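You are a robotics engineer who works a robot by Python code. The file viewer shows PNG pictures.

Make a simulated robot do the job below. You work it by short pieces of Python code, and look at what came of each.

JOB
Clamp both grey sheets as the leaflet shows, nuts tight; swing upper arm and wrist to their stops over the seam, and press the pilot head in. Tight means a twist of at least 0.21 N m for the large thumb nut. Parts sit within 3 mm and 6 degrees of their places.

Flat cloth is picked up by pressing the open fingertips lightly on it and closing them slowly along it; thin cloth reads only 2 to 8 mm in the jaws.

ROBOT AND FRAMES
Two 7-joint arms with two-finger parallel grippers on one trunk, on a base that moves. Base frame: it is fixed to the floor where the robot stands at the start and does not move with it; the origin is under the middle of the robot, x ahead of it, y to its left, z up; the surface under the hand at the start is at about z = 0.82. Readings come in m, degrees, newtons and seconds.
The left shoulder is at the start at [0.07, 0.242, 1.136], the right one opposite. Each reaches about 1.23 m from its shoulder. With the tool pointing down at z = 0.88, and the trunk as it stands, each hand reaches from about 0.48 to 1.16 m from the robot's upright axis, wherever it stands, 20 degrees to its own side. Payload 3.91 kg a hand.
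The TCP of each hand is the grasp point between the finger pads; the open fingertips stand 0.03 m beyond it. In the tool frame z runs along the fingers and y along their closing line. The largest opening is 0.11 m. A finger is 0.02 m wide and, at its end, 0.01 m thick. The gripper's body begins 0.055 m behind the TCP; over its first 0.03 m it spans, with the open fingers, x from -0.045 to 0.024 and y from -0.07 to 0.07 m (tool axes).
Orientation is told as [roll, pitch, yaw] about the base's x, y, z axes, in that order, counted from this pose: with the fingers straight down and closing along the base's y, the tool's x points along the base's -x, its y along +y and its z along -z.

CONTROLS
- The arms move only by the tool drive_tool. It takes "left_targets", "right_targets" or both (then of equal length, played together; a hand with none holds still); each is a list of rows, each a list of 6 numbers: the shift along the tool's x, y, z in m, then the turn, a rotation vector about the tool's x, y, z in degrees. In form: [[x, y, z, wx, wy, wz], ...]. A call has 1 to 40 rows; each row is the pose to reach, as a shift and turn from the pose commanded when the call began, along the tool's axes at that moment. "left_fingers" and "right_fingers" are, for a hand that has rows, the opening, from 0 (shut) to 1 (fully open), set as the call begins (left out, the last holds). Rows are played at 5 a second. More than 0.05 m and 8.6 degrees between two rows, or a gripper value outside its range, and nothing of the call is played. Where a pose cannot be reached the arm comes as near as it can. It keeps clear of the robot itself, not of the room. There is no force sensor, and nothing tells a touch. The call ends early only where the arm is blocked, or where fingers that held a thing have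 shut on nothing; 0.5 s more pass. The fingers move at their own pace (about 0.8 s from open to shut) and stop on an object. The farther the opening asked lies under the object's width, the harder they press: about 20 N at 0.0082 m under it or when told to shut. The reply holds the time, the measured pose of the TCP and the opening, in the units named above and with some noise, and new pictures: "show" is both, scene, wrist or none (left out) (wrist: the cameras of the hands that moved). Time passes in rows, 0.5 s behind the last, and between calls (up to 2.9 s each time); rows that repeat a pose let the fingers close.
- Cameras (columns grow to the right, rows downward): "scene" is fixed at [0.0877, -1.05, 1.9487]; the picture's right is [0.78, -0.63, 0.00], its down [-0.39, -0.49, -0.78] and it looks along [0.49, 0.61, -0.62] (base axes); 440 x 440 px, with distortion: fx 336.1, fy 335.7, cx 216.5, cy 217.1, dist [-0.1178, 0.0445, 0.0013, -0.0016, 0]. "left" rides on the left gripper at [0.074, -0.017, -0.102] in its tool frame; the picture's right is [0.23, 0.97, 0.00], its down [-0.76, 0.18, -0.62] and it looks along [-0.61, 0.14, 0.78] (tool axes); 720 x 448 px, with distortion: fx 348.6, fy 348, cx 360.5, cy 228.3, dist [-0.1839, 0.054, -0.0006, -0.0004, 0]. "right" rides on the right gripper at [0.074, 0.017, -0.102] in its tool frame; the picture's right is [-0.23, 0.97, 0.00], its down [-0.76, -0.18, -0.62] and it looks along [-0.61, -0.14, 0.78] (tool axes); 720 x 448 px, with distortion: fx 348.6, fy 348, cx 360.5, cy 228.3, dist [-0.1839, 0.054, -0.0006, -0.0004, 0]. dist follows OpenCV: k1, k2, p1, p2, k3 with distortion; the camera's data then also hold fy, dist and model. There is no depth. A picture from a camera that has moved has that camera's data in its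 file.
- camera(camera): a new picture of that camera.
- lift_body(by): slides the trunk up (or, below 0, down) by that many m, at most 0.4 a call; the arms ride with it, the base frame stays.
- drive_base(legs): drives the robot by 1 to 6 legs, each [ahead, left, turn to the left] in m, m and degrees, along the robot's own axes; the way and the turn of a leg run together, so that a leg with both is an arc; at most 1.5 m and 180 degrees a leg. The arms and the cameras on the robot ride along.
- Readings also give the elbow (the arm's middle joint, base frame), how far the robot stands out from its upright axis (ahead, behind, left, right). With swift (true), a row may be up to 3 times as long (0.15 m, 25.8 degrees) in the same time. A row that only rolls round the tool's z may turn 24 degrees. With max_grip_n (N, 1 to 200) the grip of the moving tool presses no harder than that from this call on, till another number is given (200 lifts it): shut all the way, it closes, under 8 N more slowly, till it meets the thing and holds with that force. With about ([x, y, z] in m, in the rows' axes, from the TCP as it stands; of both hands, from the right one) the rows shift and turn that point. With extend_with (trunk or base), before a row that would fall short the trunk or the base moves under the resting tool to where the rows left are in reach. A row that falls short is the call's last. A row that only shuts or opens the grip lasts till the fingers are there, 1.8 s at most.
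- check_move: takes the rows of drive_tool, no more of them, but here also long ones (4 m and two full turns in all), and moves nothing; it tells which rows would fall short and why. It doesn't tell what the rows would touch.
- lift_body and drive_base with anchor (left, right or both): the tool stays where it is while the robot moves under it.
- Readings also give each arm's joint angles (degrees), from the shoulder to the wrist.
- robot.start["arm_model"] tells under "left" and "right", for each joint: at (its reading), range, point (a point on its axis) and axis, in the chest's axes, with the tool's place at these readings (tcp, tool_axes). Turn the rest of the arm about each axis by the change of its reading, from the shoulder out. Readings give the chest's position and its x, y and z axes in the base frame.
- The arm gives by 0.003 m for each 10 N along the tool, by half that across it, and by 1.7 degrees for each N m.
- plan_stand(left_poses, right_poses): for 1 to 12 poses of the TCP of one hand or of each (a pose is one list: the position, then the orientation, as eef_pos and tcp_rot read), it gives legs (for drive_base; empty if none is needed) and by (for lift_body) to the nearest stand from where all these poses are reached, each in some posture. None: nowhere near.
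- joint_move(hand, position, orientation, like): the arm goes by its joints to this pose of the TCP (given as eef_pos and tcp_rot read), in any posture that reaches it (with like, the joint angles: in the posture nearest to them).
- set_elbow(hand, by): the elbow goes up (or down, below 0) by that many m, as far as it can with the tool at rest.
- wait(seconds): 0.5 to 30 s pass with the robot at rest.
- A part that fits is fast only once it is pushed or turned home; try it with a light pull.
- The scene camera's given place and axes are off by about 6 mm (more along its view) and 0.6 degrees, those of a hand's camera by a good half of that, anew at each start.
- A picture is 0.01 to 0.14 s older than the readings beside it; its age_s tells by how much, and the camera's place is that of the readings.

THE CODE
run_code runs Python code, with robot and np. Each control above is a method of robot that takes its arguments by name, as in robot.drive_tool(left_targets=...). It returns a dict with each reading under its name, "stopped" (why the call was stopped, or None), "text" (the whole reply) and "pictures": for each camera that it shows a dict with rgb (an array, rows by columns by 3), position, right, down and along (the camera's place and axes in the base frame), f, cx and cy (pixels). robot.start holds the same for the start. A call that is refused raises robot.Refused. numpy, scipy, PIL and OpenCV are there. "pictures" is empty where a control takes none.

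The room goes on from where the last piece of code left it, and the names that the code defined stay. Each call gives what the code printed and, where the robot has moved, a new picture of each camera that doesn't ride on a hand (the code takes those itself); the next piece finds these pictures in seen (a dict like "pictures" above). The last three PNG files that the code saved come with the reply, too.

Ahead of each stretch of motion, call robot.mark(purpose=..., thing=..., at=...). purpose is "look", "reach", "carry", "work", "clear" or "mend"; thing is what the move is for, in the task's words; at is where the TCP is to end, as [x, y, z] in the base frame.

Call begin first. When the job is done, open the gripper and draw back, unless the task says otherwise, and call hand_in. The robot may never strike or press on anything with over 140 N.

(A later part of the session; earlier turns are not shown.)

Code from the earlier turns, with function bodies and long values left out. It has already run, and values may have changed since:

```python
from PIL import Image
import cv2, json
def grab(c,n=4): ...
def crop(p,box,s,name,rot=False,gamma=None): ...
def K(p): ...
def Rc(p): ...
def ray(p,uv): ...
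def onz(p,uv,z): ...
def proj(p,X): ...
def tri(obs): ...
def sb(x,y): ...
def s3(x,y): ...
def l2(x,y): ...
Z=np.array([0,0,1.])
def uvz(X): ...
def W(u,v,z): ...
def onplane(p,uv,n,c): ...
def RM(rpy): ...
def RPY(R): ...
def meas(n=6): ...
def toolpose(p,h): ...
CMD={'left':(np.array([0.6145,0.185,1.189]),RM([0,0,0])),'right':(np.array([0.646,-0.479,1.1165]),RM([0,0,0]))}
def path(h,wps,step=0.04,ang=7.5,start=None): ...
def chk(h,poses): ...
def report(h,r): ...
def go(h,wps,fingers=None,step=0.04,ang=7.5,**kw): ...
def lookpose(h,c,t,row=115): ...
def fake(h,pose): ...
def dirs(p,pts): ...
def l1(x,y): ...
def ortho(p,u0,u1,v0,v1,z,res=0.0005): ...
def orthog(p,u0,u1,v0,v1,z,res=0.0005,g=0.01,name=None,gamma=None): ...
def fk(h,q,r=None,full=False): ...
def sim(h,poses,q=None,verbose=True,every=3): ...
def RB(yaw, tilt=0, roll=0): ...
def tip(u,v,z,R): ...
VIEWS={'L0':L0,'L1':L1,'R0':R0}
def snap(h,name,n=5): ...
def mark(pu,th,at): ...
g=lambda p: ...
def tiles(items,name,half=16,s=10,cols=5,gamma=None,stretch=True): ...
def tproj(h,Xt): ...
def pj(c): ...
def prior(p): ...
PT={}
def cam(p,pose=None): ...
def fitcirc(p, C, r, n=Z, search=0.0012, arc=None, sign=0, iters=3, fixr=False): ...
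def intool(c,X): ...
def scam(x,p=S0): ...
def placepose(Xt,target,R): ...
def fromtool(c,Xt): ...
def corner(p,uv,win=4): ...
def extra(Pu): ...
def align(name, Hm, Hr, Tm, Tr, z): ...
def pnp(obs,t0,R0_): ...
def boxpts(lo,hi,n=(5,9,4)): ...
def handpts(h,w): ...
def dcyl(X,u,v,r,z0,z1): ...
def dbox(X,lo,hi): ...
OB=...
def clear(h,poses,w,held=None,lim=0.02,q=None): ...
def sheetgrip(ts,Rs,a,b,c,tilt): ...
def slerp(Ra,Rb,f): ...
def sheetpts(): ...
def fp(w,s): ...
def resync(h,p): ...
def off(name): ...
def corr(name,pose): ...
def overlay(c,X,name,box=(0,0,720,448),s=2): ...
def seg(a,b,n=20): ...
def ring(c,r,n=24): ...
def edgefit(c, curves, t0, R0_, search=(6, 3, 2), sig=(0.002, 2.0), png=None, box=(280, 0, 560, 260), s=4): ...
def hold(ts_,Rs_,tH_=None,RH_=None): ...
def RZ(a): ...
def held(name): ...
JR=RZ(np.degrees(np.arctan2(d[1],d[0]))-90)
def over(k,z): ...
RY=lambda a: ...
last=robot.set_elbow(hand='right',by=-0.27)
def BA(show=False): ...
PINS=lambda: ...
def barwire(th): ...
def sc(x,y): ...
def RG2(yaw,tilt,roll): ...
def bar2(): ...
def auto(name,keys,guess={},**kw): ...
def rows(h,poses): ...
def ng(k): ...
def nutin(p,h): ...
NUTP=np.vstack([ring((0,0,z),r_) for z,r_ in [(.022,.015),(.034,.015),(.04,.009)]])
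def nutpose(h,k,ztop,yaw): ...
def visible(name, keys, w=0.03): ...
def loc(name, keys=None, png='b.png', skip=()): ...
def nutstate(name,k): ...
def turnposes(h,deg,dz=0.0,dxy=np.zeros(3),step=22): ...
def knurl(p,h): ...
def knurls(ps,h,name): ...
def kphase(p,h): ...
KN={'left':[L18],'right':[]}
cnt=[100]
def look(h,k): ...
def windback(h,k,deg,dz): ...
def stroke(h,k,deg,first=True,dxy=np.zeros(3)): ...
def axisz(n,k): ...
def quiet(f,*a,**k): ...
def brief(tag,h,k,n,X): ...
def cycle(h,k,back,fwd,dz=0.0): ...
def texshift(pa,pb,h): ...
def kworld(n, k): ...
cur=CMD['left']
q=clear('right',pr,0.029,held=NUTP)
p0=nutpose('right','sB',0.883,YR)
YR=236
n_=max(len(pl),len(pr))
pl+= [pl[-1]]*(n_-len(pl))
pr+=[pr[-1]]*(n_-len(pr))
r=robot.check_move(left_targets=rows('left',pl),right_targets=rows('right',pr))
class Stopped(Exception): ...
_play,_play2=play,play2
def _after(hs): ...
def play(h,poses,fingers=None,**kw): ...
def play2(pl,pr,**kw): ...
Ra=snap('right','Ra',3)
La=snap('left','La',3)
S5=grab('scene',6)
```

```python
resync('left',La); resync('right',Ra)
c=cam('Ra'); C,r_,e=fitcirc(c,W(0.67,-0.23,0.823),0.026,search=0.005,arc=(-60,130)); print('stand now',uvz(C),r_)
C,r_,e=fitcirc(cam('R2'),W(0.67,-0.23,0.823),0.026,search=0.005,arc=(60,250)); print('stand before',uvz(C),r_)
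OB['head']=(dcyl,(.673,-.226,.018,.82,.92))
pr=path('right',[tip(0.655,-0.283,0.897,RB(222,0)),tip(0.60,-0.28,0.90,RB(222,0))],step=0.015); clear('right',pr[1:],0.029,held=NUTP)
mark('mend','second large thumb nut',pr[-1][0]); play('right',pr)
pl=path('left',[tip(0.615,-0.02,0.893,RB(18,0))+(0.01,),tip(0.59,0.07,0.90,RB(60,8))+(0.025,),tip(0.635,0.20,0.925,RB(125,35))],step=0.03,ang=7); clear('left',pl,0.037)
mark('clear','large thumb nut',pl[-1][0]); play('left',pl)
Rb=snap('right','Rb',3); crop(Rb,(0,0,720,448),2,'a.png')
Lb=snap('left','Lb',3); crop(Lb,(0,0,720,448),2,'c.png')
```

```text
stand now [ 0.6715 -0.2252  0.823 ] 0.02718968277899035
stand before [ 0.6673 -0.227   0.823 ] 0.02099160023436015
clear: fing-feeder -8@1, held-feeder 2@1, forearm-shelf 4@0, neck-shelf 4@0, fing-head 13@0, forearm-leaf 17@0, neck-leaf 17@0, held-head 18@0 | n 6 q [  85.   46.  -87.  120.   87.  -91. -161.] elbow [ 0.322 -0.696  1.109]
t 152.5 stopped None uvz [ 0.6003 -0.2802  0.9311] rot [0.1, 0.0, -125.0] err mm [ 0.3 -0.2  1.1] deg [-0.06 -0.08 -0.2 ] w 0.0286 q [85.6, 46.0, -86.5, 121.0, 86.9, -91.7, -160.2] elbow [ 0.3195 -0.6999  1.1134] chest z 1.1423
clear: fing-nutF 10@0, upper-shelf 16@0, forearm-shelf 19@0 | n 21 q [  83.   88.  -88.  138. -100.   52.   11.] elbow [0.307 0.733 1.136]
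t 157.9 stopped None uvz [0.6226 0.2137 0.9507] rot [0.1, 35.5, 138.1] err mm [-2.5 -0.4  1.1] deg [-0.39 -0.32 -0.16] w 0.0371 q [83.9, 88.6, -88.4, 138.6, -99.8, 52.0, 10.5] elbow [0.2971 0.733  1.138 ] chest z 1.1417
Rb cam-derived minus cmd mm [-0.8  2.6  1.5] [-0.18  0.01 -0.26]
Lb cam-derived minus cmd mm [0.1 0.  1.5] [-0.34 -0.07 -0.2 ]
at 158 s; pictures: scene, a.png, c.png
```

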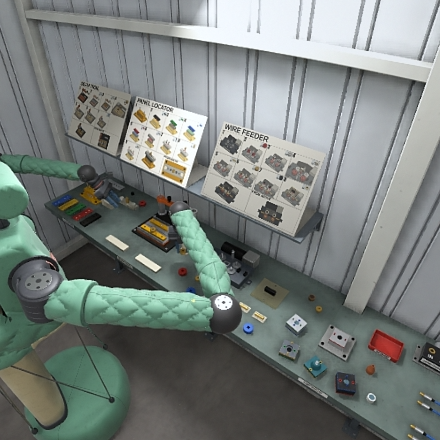

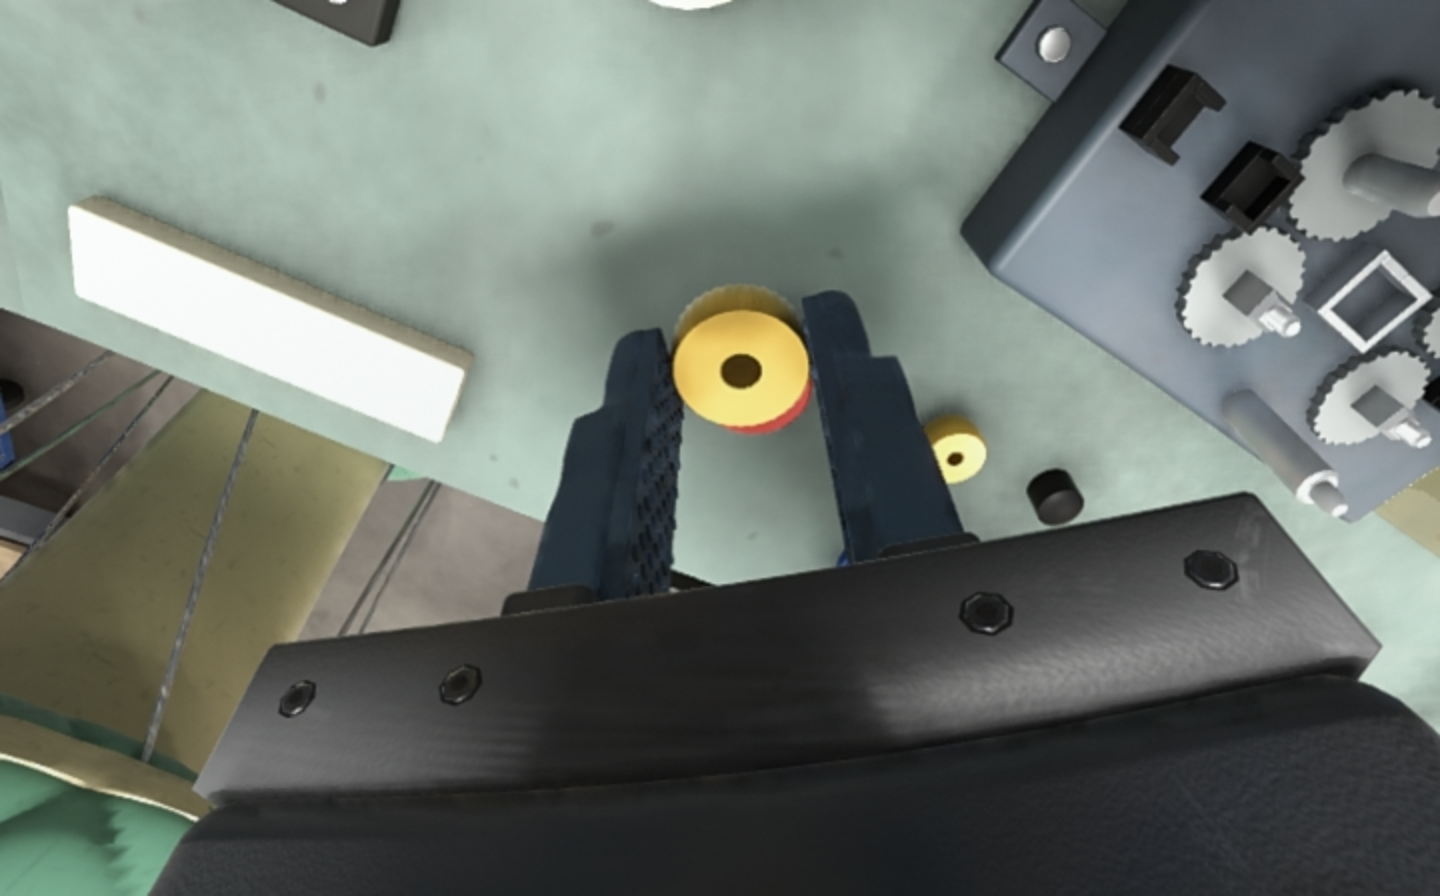

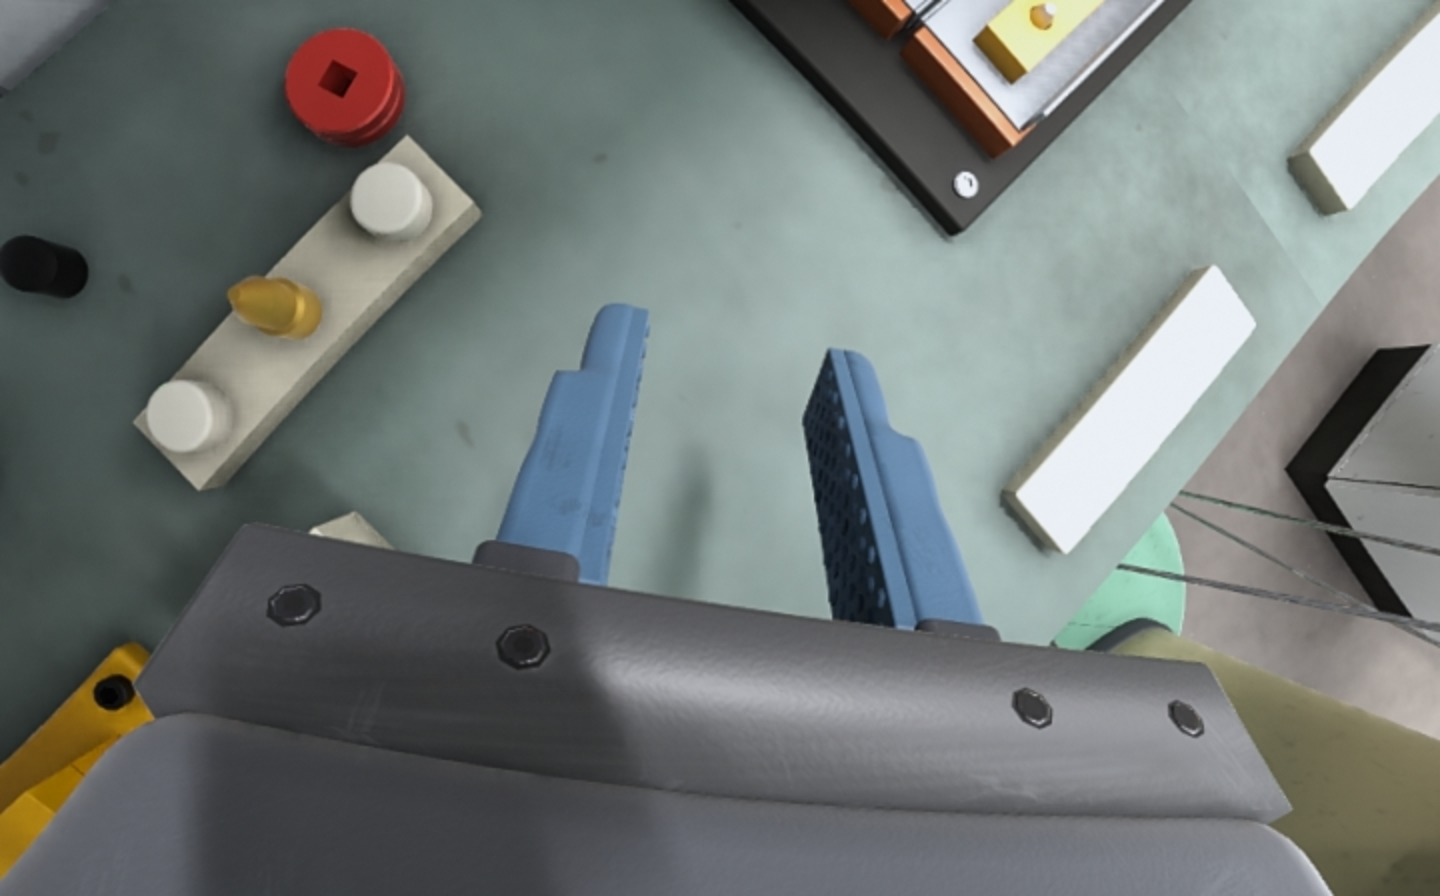

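```python
OB['feeder']=(dbox,((.62,-.58,.82),(.84,-.315,.93)))
pr=path('right',[tip(0.595,-0.17,0.893,RB(228,0)),tip(0.68,-0.088,0.885,RB(YR,0))+(0.016,),tip(0.70,-0.058,0.884,RB(YR,0))+(0.013,)],step=0.028)
clear('right',pr,0.029,held=NUTP); r=chk('right',pr)
if 'every row' in r['text']:
    mark('carry','second large thumb nut',over('sB',0.905)); play('right',pr)
    n,X=look('right','sB'); crop(VIEWS[n],(0,0,720,448),2,'a.png')
    assert np.linalg.norm(off(n))<0.006
    go('right',[corr(n,nutpose('right','sB',0.8885,YR))],step=0.009)
    n,X=look('right','sB')
```

```text
clear: held-sB 7@14, held-pFR 11@9, forearm-shelf 12@14, neck-shelf 13@10, held-barB 13@14, held-flF 15@6, held-pBR 16@11, held-barF 16@9, fing-sB 16@14, fing-pBR 18@12, held-flB 19@14, fing-flB 19@14, fing-pFR 19@10, fing-nutF 19@13 | n 15 q [  85.   20.  -88.  102.   85.  -91. -167.] elbow [ 0.485 -0.51   1.1  ]
every row is in reach
t 161.6 stopped None uvz [ 0.6994 -0.0567  0.9147] rot [0.1, 0.1, -111.1] err mm [-0.6  1.3  0.7] deg [ 0.06 -0.13 -0.3 ] w 0.0286 q [85.4, 19.6, -88.0, 103.1, 85.3, -91.2, -165.6] elbow [ 0.482  -0.513   1.0979] chest z 1.1416
R118 cam-derived minus cmd mm [-0.5  2.   0.7] [-0.15 -0.03 -0.38]
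R118 loc ['pFL', 'pBL', 'FL', 'BR'] max res px 0.16
nut top z 0.8921 offset mm [ -3.11 -16.46] tilt [-0.04 -0.05] in-hand shift mm [-0.02  0.01  0.  ] true-cmd [-0.7  1.4  0.2]
knurl (-4.86, 0.64)
t 162.4 stopped None uvz [ 0.702  -0.0419  0.911 ] rot [0.1, 0.0, -110.6] err mm [-1.1 -0.4  0.6] deg [ 0.02 -0.13 -0.16] w 0.0286 q [85.2, 18.0, -88.1, 102.0, 85.1, -91.2, -165.6] elbow [ 0.4917 -0.5015  1.0983] chest z 1.1416
R119 cam-derived minus cmd mm [-1.2  1.3  0.3] [-0.15  0.03 -0.26]
R119 loc ['pFL', 'pBL', 'FL', 'BR'] max res px 0.05
nut top z 0.8891 offset mm [-0.01 -0.65] tilt [0.05 0.05] in-hand shift mm [-0.02  0.01  0.  ] true-cmd [-0.6  0.8  0.8]
knurl (0.05, 0.6)
at 162 s; pictures: scene, a.png, b.png
```

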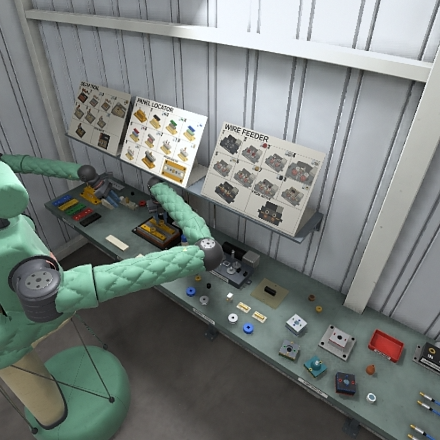

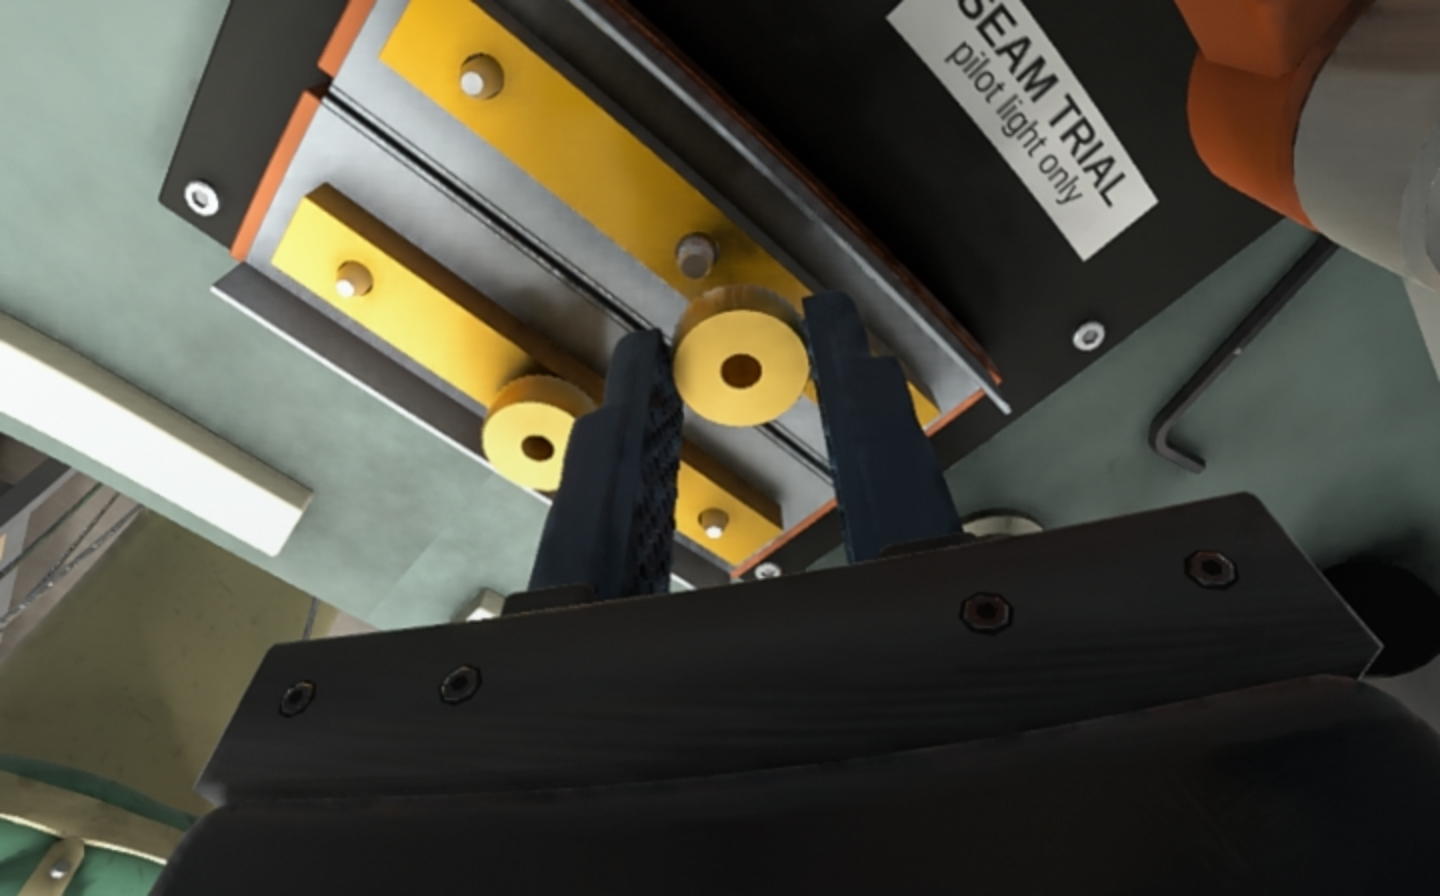

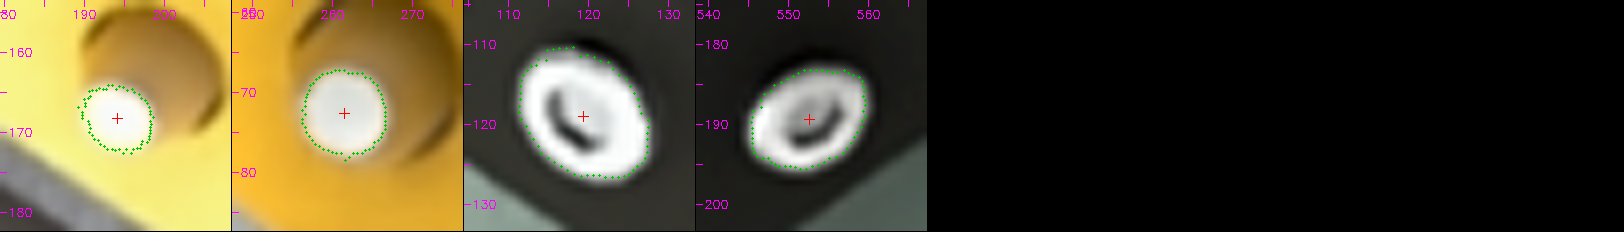

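```python
JK=['pFL','pFR','pBL','pBR','FR','FL','BR','BL']
mark('work','second large thumb nut',over('sB',0.9005))
go('right',[corr(n,nutpose('right','sB',0.8815,YR))],step=0.0025)
n,X=quiet(look,'right','sB'); brief('set','right','sB',n,X)
assert X[2]<0.8845 and np.linalg.norm((X-PT['sB'])[:2])<0.0012
play('right',turnposes('right',130,dz=-0.0012,step=17))
n,X=quiet(look,'right','sB'); brief('turn','right','sB',n,X)
play('right',turnposes('right',208,dz=-0.0008))
n,X=quiet(look,'right','sB'); brief('turn','right','sB',n,X)
crop(VIEWS[n],(160,0,600,300),3,'a.png')
```

```text
t 163.3 stopped None uvz [ 0.7026 -0.0398  0.9064] rot [0.2, 0.1, -110.6] err mm [-0.5  1.1  3.6] deg [ 0.02 -0.21 -0.02] w 0.0286 q [84.8, 17.8, -88.3, 101.8, 84.7, -91.0, -165.6] elbow [ 0.4923 -0.5006  1.0956] chest z 1.1418
set R120 nut z 0.8834 hand 0.8842 off [0.3 0.2] dz 3.5 twist -0.05 knurl (-0.32, 1.46) w 0.0286 q7 -165.6 elbow [ 0.492 -0.501  1.096]
t 165.6 stopped None uvz [ 0.7026 -0.0404  0.906 ] rot [0.1, 0.3, 119.4] err mm [-0.5  0.5  4.4] deg [-0.31 -0.05 -0.02] w 0.0286 q [81.2, 17.6, -84.2, 101.6, 82.0, -94.7, -36.3] elbow [ 0.4881 -0.4951  1.0649] chest z 1.1407
turn R121 nut z 0.8824 hand 0.8832 off [ 0.2 -0.4] dz 3.7 twist -0.07 knurl (-1.52, 1.58) w 0.0286 q7 -36.3 elbow [ 0.488 -0.495  1.065]
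t 168.0 stopped None uvz [ 0.7019 -0.0415  0.9052] rot [-0.2, -0.1, -88.5] err mm [-1.2 -0.6  4.4] deg [-0.11  0.21  0.08] w 0.0286 q [73.3, 16.2, -75.0, 101.7, 75.8, -102.7, 170.0] elbow [ 0.4767 -0.4869  0.9968] chest z 1.1396
turn R122 nut z 0.8823 hand 0.8825 off [0.1 0.1] dz 3.7 twist 0.11 knurl (-2.0, 2.02) w 0.0286 q7 170.0 elbow [ 0.477 -0.487  0.997]
at 168 s; pictures: scene, b.png, a.png
```

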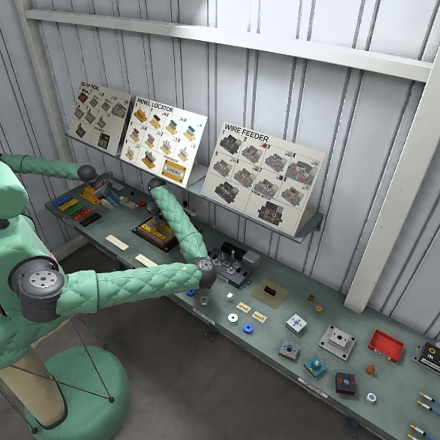

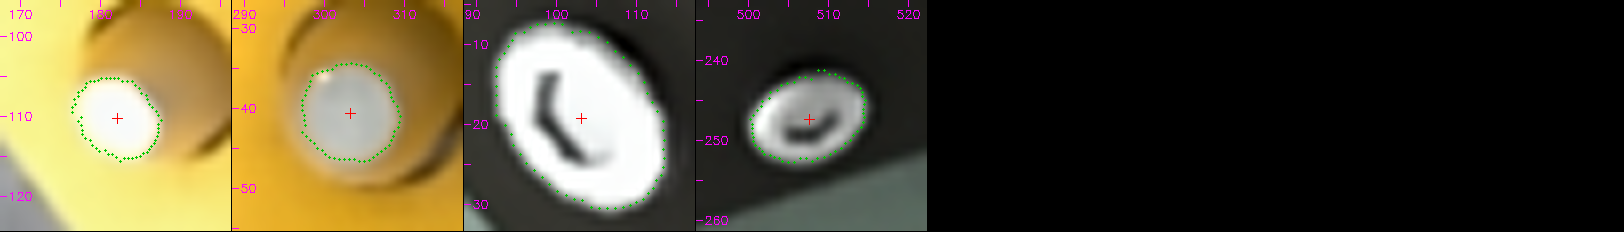

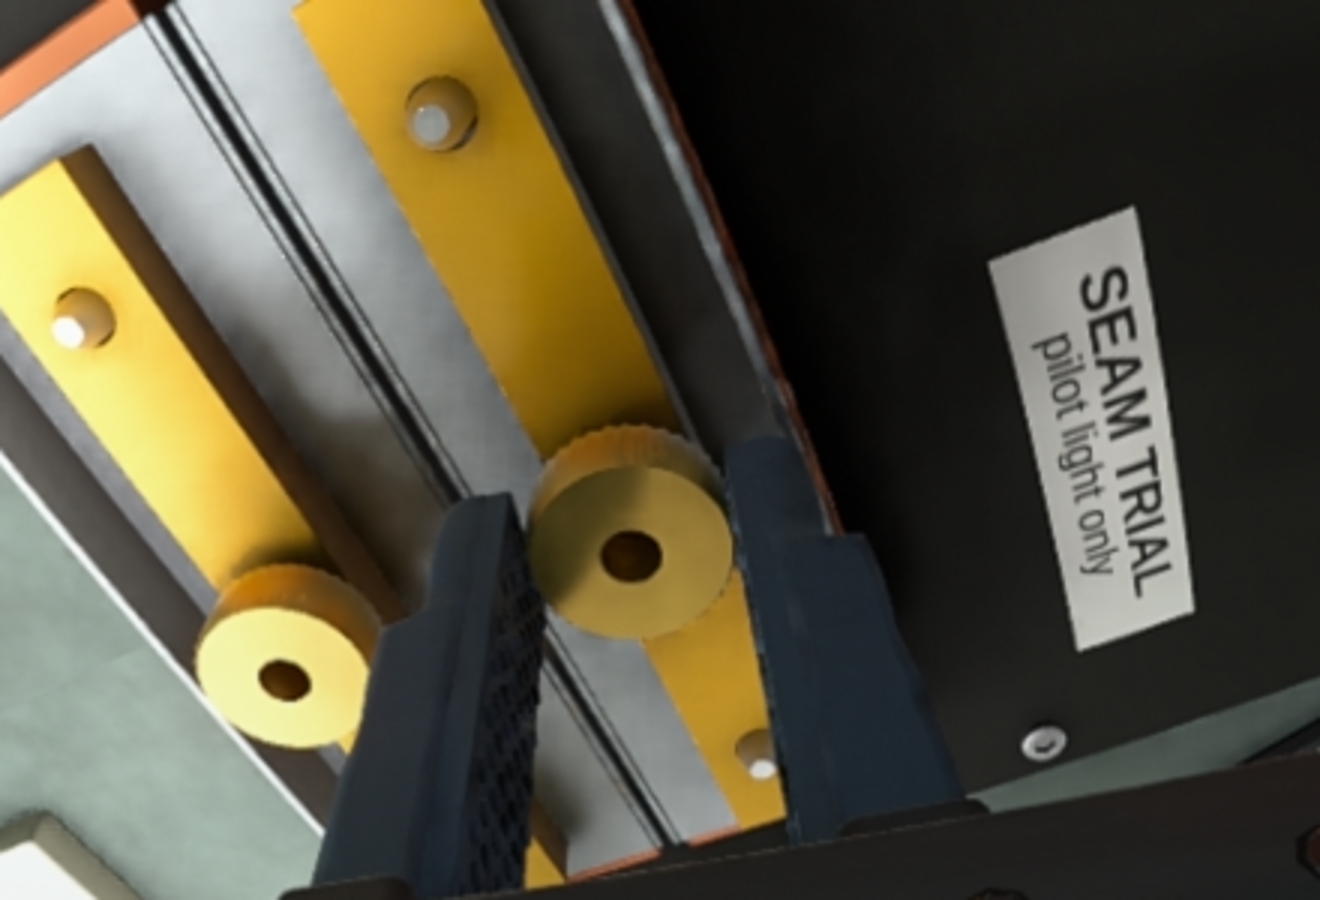

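```python
for i,dz in enumerate([0.0022,0.0003,0.0002]):
    cycle('right','sB',336,[336],dz=dz)
    assert last['right_elbow'][2]>0.95
```

```text
back R123 nut z 0.8824 hand 0.882 off [ 0.3 -0. ] dz 1.1 twist -0.16 knurl (2.85, 1.85) w 0.0368 q7 -163.4 elbow [ 0.494 -0.499  1.105]
shut R124 nut z 0.8822 hand 0.8814 off [-0.1 -0.4] dz 0.5 twist -0.05 knurl (3.15, 1.37) w 0.0291 q7 -163.4 elbow [ 0.495 -0.499  1.102]
turn 336 R125 nut z 0.881 hand 0.8803 off [-0.2 -1.1] dz 0.6 twist -0.31 knurl (-1.97, 1.78) w 0.0284 q7 170.6 elbow [ 0.48  -0.485  0.999]
back R126 nut z 0.8812 hand 0.8815 off [1.  0.5] dz 1.5 twist -0.24 knurl (3.68, 2.18) w 0.0366 q7 -163.5 elbow [ 0.492 -0.498  1.103]
shut R127 nut z 0.8811 hand 0.8817 off [0.7 0.6] dz 1.6 twist -0.1 knurl (-4.8, 1.96) w 0.0293 q7 -163.5 elbow [ 0.492 -0.498  1.103]
turn 336 R128 nut z 0.8801 hand 0.8805 off [-0.  -0.6] dz 1.6 twist -0.29 knurl (-1.65, 1.82) w 0.0284 q7 170.6 elbow [ 0.48  -0.482  0.999]
back R129 nut z 0.8798 hand 0.8806 off [0.9 0.6] dz 1.5 twist -0.04 knurl (4.08, 2.2) w 0.0363 q7 -163.5 elbow [ 0.492 -0.499  1.106]
shut R130 nut z 0.8799 hand 0.88 off [0.5 0.4] dz 0.9 twist -0.13 knurl (4.44, 1.8) w 0.0287 q7 -163.4 elbow [ 0.492 -0.499  1.106]
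turn 336 R131 nut z 0.8789 hand 0.8789 off [-0.  -0.5] dz 1.0 twist -0.26 knurl (-1.67, 1.48) w 0.0286 q7 170.6 elbow [ 0.48  -0.483  1.003]
at 193 s; pictures: scene, b.png
```

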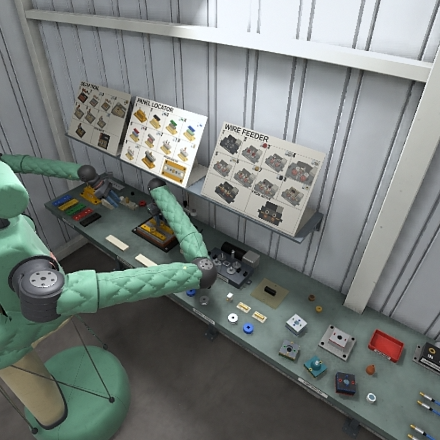

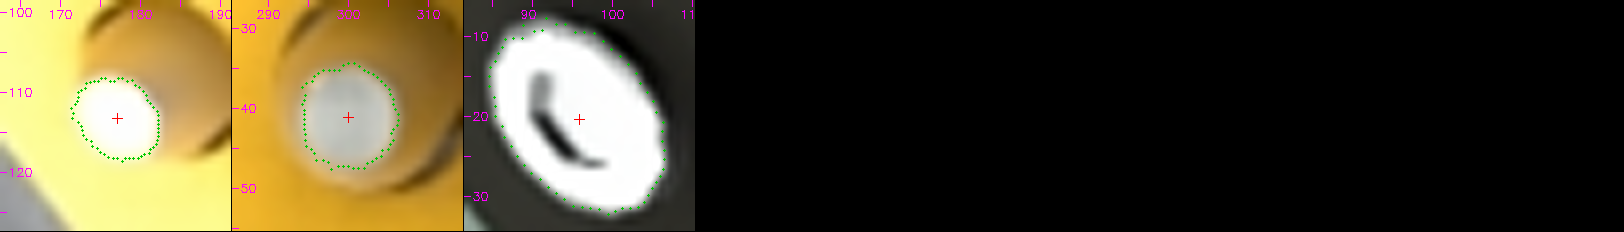

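```python
cycle('right','sB',280,[200],dz=0.0)
n='R'+str(cnt[0]); print('world phase',kworld(n,'sB'))
for f in (14,14):
    quiet(play,'right',turnposes('right',f,step=7)); n,X=quiet(look,'right','sB'); brief('turn','right','sB',n,X); print('world phase',kworld(n,'sB'))
Image.fromarray(np.hstack([cv2.resize(p['rgb'][125:235,315:425],None,fx=4,fy=4,interpolation=cv2.INTER_CUBIC) for p in KN['right'][-3:]])).save('a.png')
```

```text
back R132 nut z 0.8787 hand 0.878 off [0.1 0.8] dz 0.1 twist 0.15 knurl (2.92, 1.61) w 0.0366 q7 -107.9 elbow [ 0.494 -0.5    1.098]
shut R133 nut z 0.8787 hand 0.8778 off [ 0.2 -0.1] dz -0.1 twist -0.11 knurl (-2.27, 1.91) w 0.0289 q7 -107.6 elbow [ 0.487 -0.501  1.097]
turn 200 R134 nut z 0.8782 hand 0.8779 off [ 0.5 -0.2] dz 0.7 twist -0.09 knurl (0.41, 1.61) w 0.0292 q7 91.6 elbow [ 0.486 -0.496  1.041]
world phase -1.3
turn R135 nut z 0.8781 hand 0.8775 off [-0.2  0.2] dz 0.3 twist 0.18 knurl (4.26, 1.25) w 0.0285 q7 105.1 elbow [ 0.484 -0.491  1.033]
world phase 0.4
turn R136 nut z 0.8779 hand 0.8778 off [ 0.1 -0.2] dz 0.6 twist 0.22 knurl (0.1, 1.0) w 0.0295 q7 119.1 elbow [ 0.486 -0.492  1.031]
world phase 0.7
at 201 s; pictures: scene, b.png, a.png
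```

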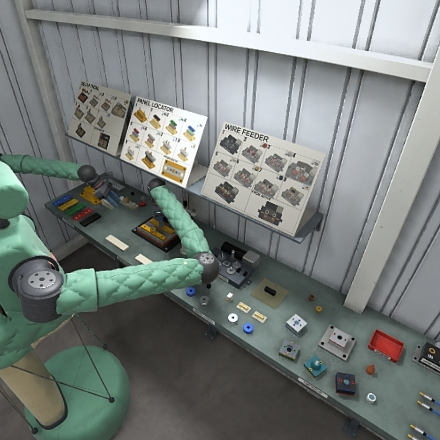

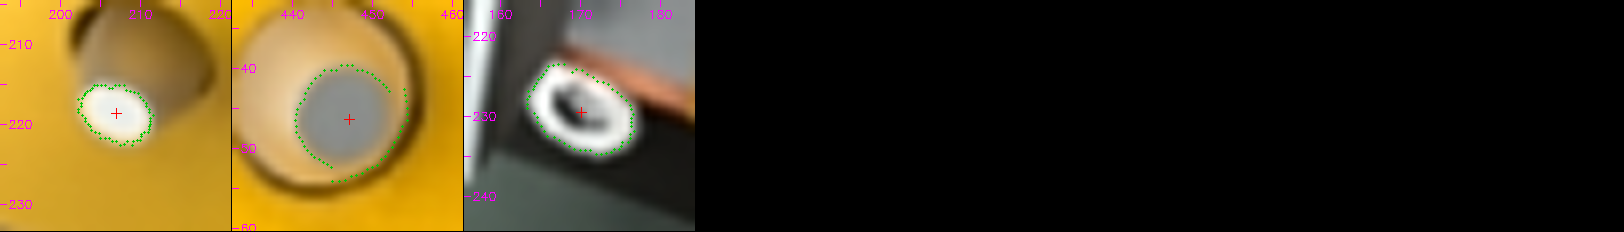

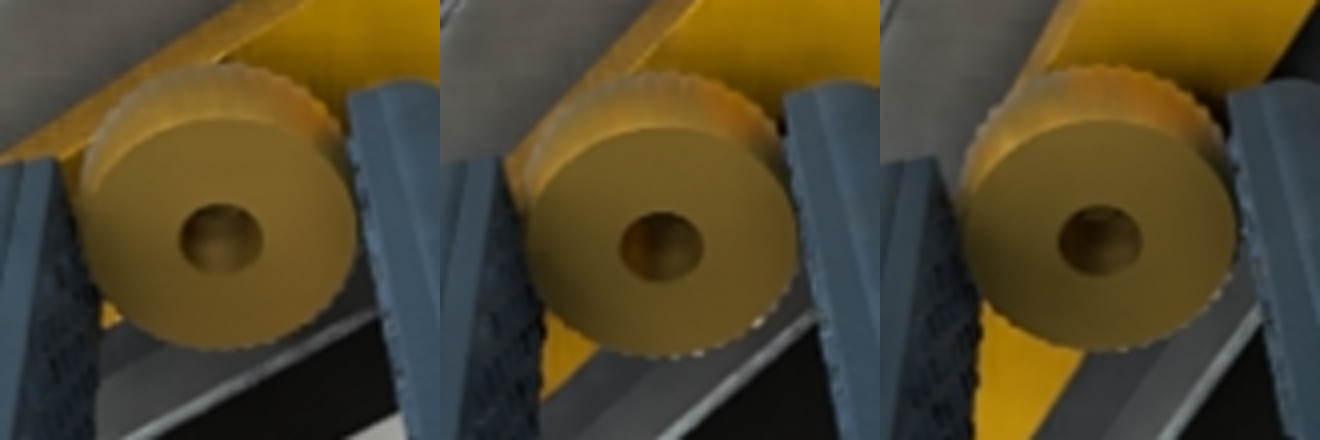

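```python
for f in (15,15):
    quiet(play,'right',turnposes('right',f,step=7.5)); n,X=quiet(look,'right','sB'); brief('turn','right','sB',n,X); print('world phase',kworld(n,'sB'))
print(RPY(CMD['right'][1]))
# geometry of the swing arm and the pilot head from earlier pictures
POST=PT['sB']+JR@np.array([0.10,0.10,0]); POST[2]=0; print('post',uvz(POST))
def cylw(c,rs,n=40): return np.vstack([ring((c[0],c[1],z),r_,n) for z,r_ in rs])
K1=POST-0.065*JR[:,1]
Wk=np.vstack([cylw(K1,[(0.935,.005),(0.943,.005),(0.943,.009),(0.965,.009)]),cylw(POST,[(0.918,.019),(0.937,.019),(0.94,.007)]),cylw(POST-0.175*JR[:,1],[(0.961,.009),(0.983,.009)])])
overlay(cam('L9'),Wk,'a.png',(0,190,260,360),5)
overlay(cam('L0'),Wk,'b.png',(200,160,410,245),7)
HS=W(0.6715,-0.2252,0)
overlay(cam('R2'),cylw(HS,[(0.823,.027),(0.887,.017),(0.889,.014),(0.913,.014)]),'c.png',(80,140,220,320),6)
```

```text
turn R137 nut z 0.8784 hand 0.8781 off [0.  0.1] dz 0.9 twist 0.58 knurl (-4.68, 1.52) w 0.0288 q7 133.4 elbow [ 0.485 -0.489  1.02 ]
world phase 0.6
turn R138 nut z 0.8782 hand 0.8782 off [-0.2  0.7] dz 1.0 twist 0.14 knurl (0.55, 2.04) w 0.0292 q7 148.6 elbow [ 0.484 -0.487  1.017]
world phase 0.5
[  0.0089  -0.0032 -66.5816]
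post [0.802  0.0601 0.    ]
at 202 s; pictures: scene, a.png, b.png, c.png
```

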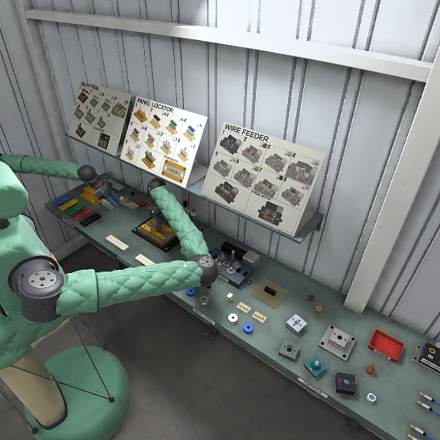

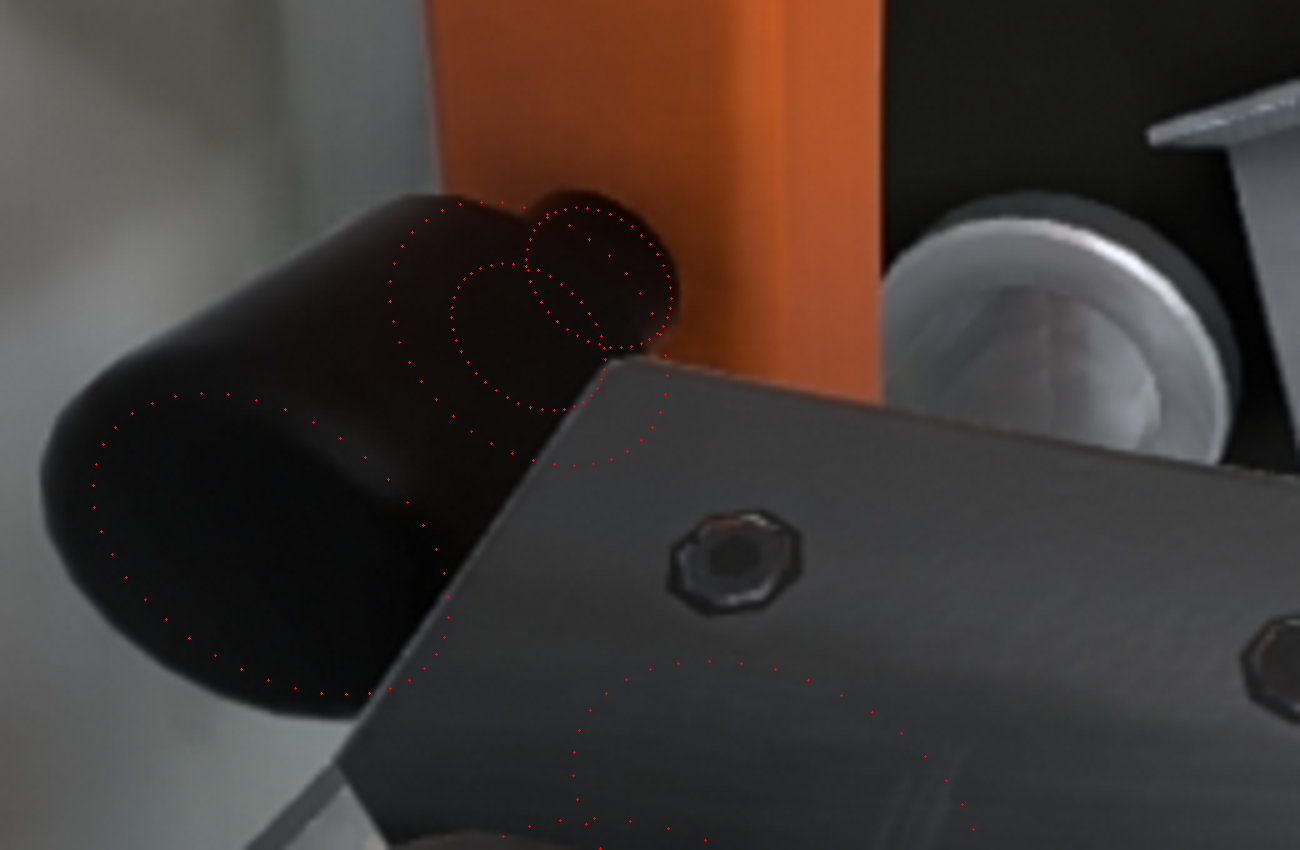

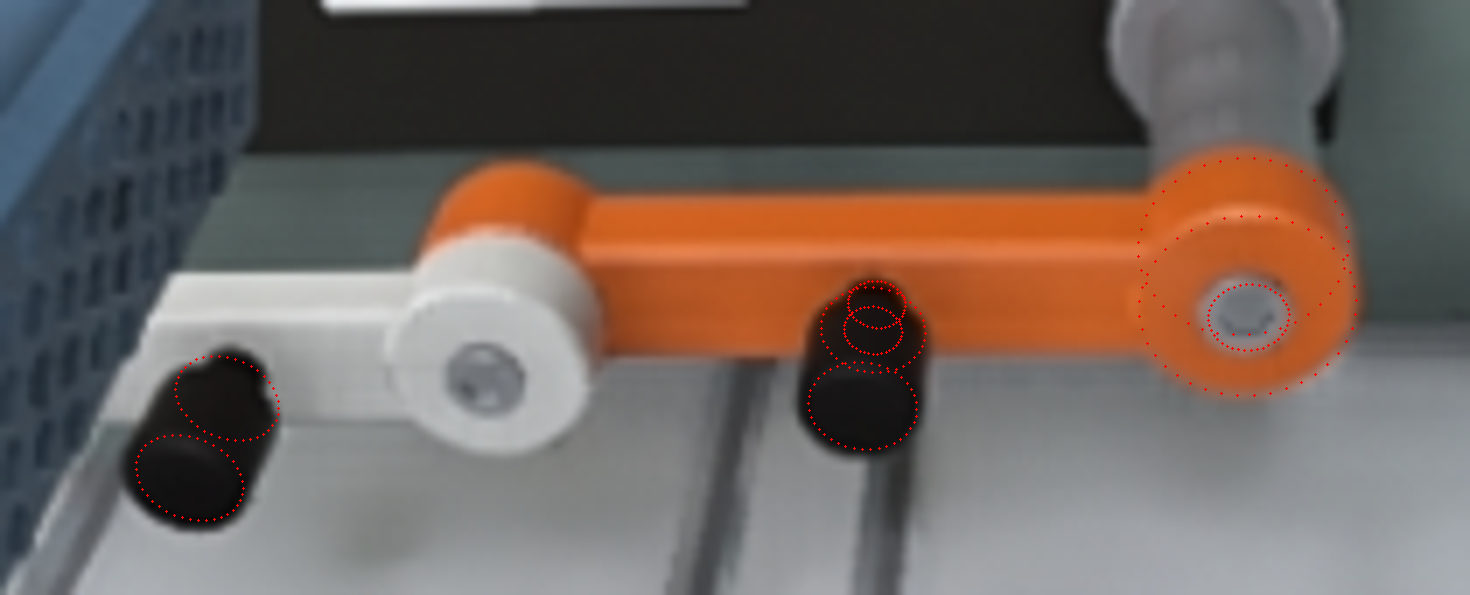

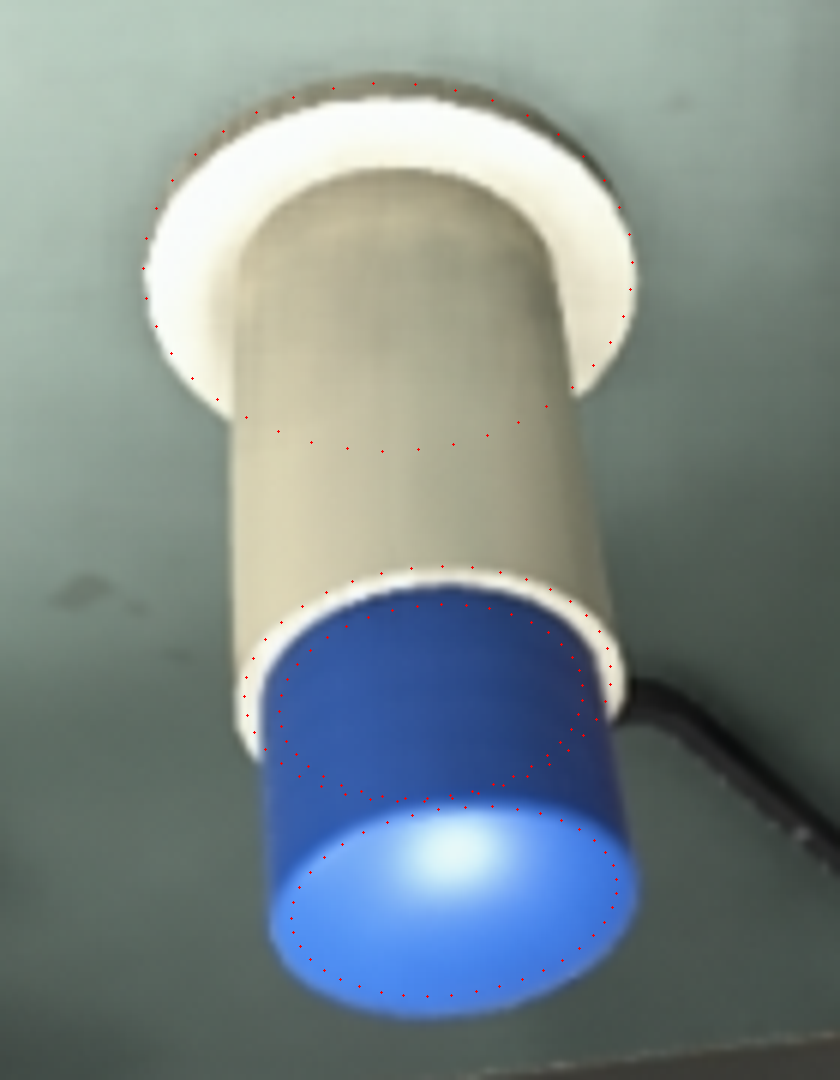

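```python
import inspect
print(OB)
print({h:(uvz(CMD[h][0]),RPY(CMD[h][1])) for h in CMD})
print(last['text'])
```

```text
{'post': (<function dcyl at 0x7f76c9839e40>, (0.8035, 0.0593, 0.02, 0.83, 0.943)), 'link1': (<function dbox at 0x7f76c9839ee0>, ((0.792, -0.07, 0.917), (0.815, 0.06, 0.937))), 'knob1': (<function dcyl at 0x7f76c9839e40>, (0.8035, -0.005, 0.01, 0.93, 0.97)), 'hub': (<function dcyl at 0x7f76c9839e40>, (0.8033, -0.0703, 0.019, 0.917, 0.958)), 'link2': (<function dbox at 0x7f76c9839ee0>, ((0.792, -0.17, 0.937), (0.815, -0.07, 0.955))), 'knob2': (<function dcyl at 0x7f76c9839e40>, (0.8035, -0.115, 0.01, 0.95, 0.988)), 'ring': (<function dcyl at 0x7f76c9839e40>, (0.8035, -0.1707, 0.018, 0.93, 0.958)), 'head': (<function dcyl at 0x7f76c9839e40>, (0.673, -0.226, 0.018, 0.82, 0.92)), 'shelf': (<function dbox at 0x7f76c9839ee0>, ((0.678, -0.66, 1.158), (0.9, 0.68, 1.175))), 'leaf': (<function dbox at 0x7f76c9839ee0>, ((0.683, -0.62, 1.17), (0.9, 0.65, 1.45))), 'wall': (<function dbox at 0x7f76c9839ee0>, ((0.885, -2, 0), (1, 2, 3))), 'bench': (<function dbox at 0x7f76c9839ee0>, ((0.43, -2, 0.78), (0.9, 0.68, 0.819))), 'copper': (<function dbox at 0x7f76c9839ee0>, ((0.615, -0.135, 0.82), (0.731, 0.055, 0.8465))), 'feeder': (<function dbox at 0x7f76c9839ee0>, ((0.62, -0.58, 0.82), (0.84, -0.315, 0.93))), 'pillar': (<function dbox at 0x7f76c9839ee0>, ((0.834, -1.03, 0), (1, -0.951, 3))), 'sF': (<function dcyl at 0x7f76c9839e40>, (np.float64(0.6433291286317475), np.float64(-0.04066002273916184), 0.004, 0.84, np.float64(0.8688917443970917))), 'sB': (<function dcyl at 0x7f76c9839e40>, (np.float64(0.7033162767693525), np.float64(-0.0405591616792948), 0.004, 0.84, np.float64(0.8689219418680469))), 'pFL': (<function dcyl at 0x7f76c9839e40>, (np.float64(0.6431413469047845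), np.float64(0.019290372280428767), 0.004, 0.84, np.float64(0.8670795495881406))), 'pFR': (<function dcyl at 0x7f76c9839e40>, (np.float64(0.6435520488084923), np.float64(-0.10071083764168286), 0.004, 0.84, np.float64(0.8670825683872421))), 'pBL': (<function dcyl at 0x7f76c9839e40>, (np.float64(0.7031358001593523), np.float64(0.01941292523994027), 0.004, 0.84, np.float64(0.8670575347086178))), 'pBR': (<function dcyl at 0x7f76c9839e40>, (np.float64(0.7034985308492593), np.float64(-0.10058315077760058), 0.004, 0.84, np.float64(0.8670662606918179))), 'flB': (<function dbox at 0x7f76c9839ee0>, ((0.726, -0.131, 0.84), (0.73, 0.05, 0.865))), 'flF': (<function dbox at 0x7f76c9839ee0>, ((0.615, -0.131, 0.84), (0.619, 0.05, 0.865))), 'block': (<function dbox at 0x7f76c9839ee0>, ((0.61, -1.035, 0.82), (0.685, -0.965, 0.872))), 'white': (<function dbox at 0x7f76c9839ee0>, ((0.58, -0.875, 0.82), (0.655, -0.8, 0.86))), 'cover': (<function dbox at 0x7f76c9839ee0>, ((0.63, -0.74, 0.82), (0.76, -0.61, 0.85))), 'nutS': (<function dcyl at 0x7f76c9839e40>, (0.7456, -0.88, 0.012, 0.82, 0.832)), 'barB': (<function dbox at 0x7f76c9839ee0>, ((0.691, -0.121, 0.84), (0.714, 0.04, 0.861))), 'barF': (<function dbox at 0x7f76c9839ee0>, ((0.631, -0.121, 0.84), (0.654, 0.04, 0.861))), 'cone': (<function dcyl at 0x7f76c9839e40>, (0.7485, 0.279, 0.008, 0.82, 0.876)), 'conebar': (<function dbox at 0x7f76c9839ee0>, ((0.733, 0.205, 0.82), (0.767, 0.355, 0.853))), 'sblock': (<function dbox at 0x7f76c9839ee0>, ((0.655, 0.32, 0.82), (0.69, 0.4, 0.865))), 'screws': (<function dbox at 0x7f76c9839ee0>, ((0.664, 0.33, 0.82), (0.679, 0.39, 0.883))), 'locb': (<function dbox at 0x7f76c9839ee0>, ((0.645, 0.43, 0.82), (0.7, 0.585, 0.872))), 'locp': (<function dbox at 0x7f76c9839ee0>, ((0.62, 0.41, 0.82), (0.72, 0.61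, 0.835))), 'lpins': (<function dbox at 0x7f76c9839ee0>, ((0.668, 0.455, 0.82), (0.678, 0.56, 0.903))), 'gauge': (<function dbox at 0x7f76c9839ee0>, ((0.79, 0.415, 0.82), (0.835, 0.575, 0.838))), 'brk': (<function dbox at 0x7f76c9839ee0>, ((0.7, 0.62, 1.05), (0.9, 0.68, 1.17))), 'plate': (<function dbox at 0x7f76c9839ee0>, ((0.595, -1.056, 0.81), (0.707, -0.945, 0.83))), 'nutF': (<function dcyl at 0x7f76c9839e40>, (0.6423, -0.0403, 0.015, 0.86, 0.879))}
{'left': (array([0.6251, 0.2141, 0.9496]), array([  0. ,  35. , 138.2])), 'right': (array([ 0.7031, -0.0409,  0.8993]), array([  0.0089,  -0.0032, -66.5816]))}
time: 202.4
left_eef_pos: [0.5582, 0.3502, 0.9523]
left_tcp_rot: [0.1, 35.5, 138.1]
left_width: 0.0371
left_joint angles: [84.0, 88.5, -88.3, 138.7, -99.9, 52.2, 10.8]
left_elbow: [0.1231, 0.7824, 1.1373]
right_eef_pos: [0.6936, 0.1217, 0.9011]
right_tcp_rot: [0.1, -0.2, -66.4]
right_width: 0.0292
right_joint angles: [75.2, 16.7, -77.7, 101.8, 76.9, -100.3, 148.6]
right_elbow: [0.5823, -0.3633, 1.017]
right joints allow a turn about the tool's z of: [30.0, -320.0]
trunk travel left (down, up): [-0.587, 0.353]
robot x, y, heading: [-0.0031, 0.0001, 0.1]
stands out: [0.753, 0.27, 0.87, 0.435]
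chest position: [0.0079, 0.0039, 1.1416]
chest axes: [[1.0, -0.0021, -0.0076], [0.002, 1.0, -0.0036], [0.0076, 0.0036, 1.0]]
at 202 s; pictures: none, as the robot has not moved
```

```python
ps=grab('scene',4); crop(ps,(0,0,440,440),2,'a.png')
pl=snap('left','L_now'); crop(pl,(0,0,720,448),2,'b.png')
pr=snap('right','R_now'); crop(pr,(0,0,720,448),2,'c.png')
```

```text
L_now cam-derived minus cmd mm [0.5 0.1 1.8] [-0.35 -0.07 -0.22]
R_now cam-derived minus cmd mm [-1.1  2.9  0.8] [-0.21 -0.3   0.14]
at 202 s; pictures: a.png, b.png, c.png
```

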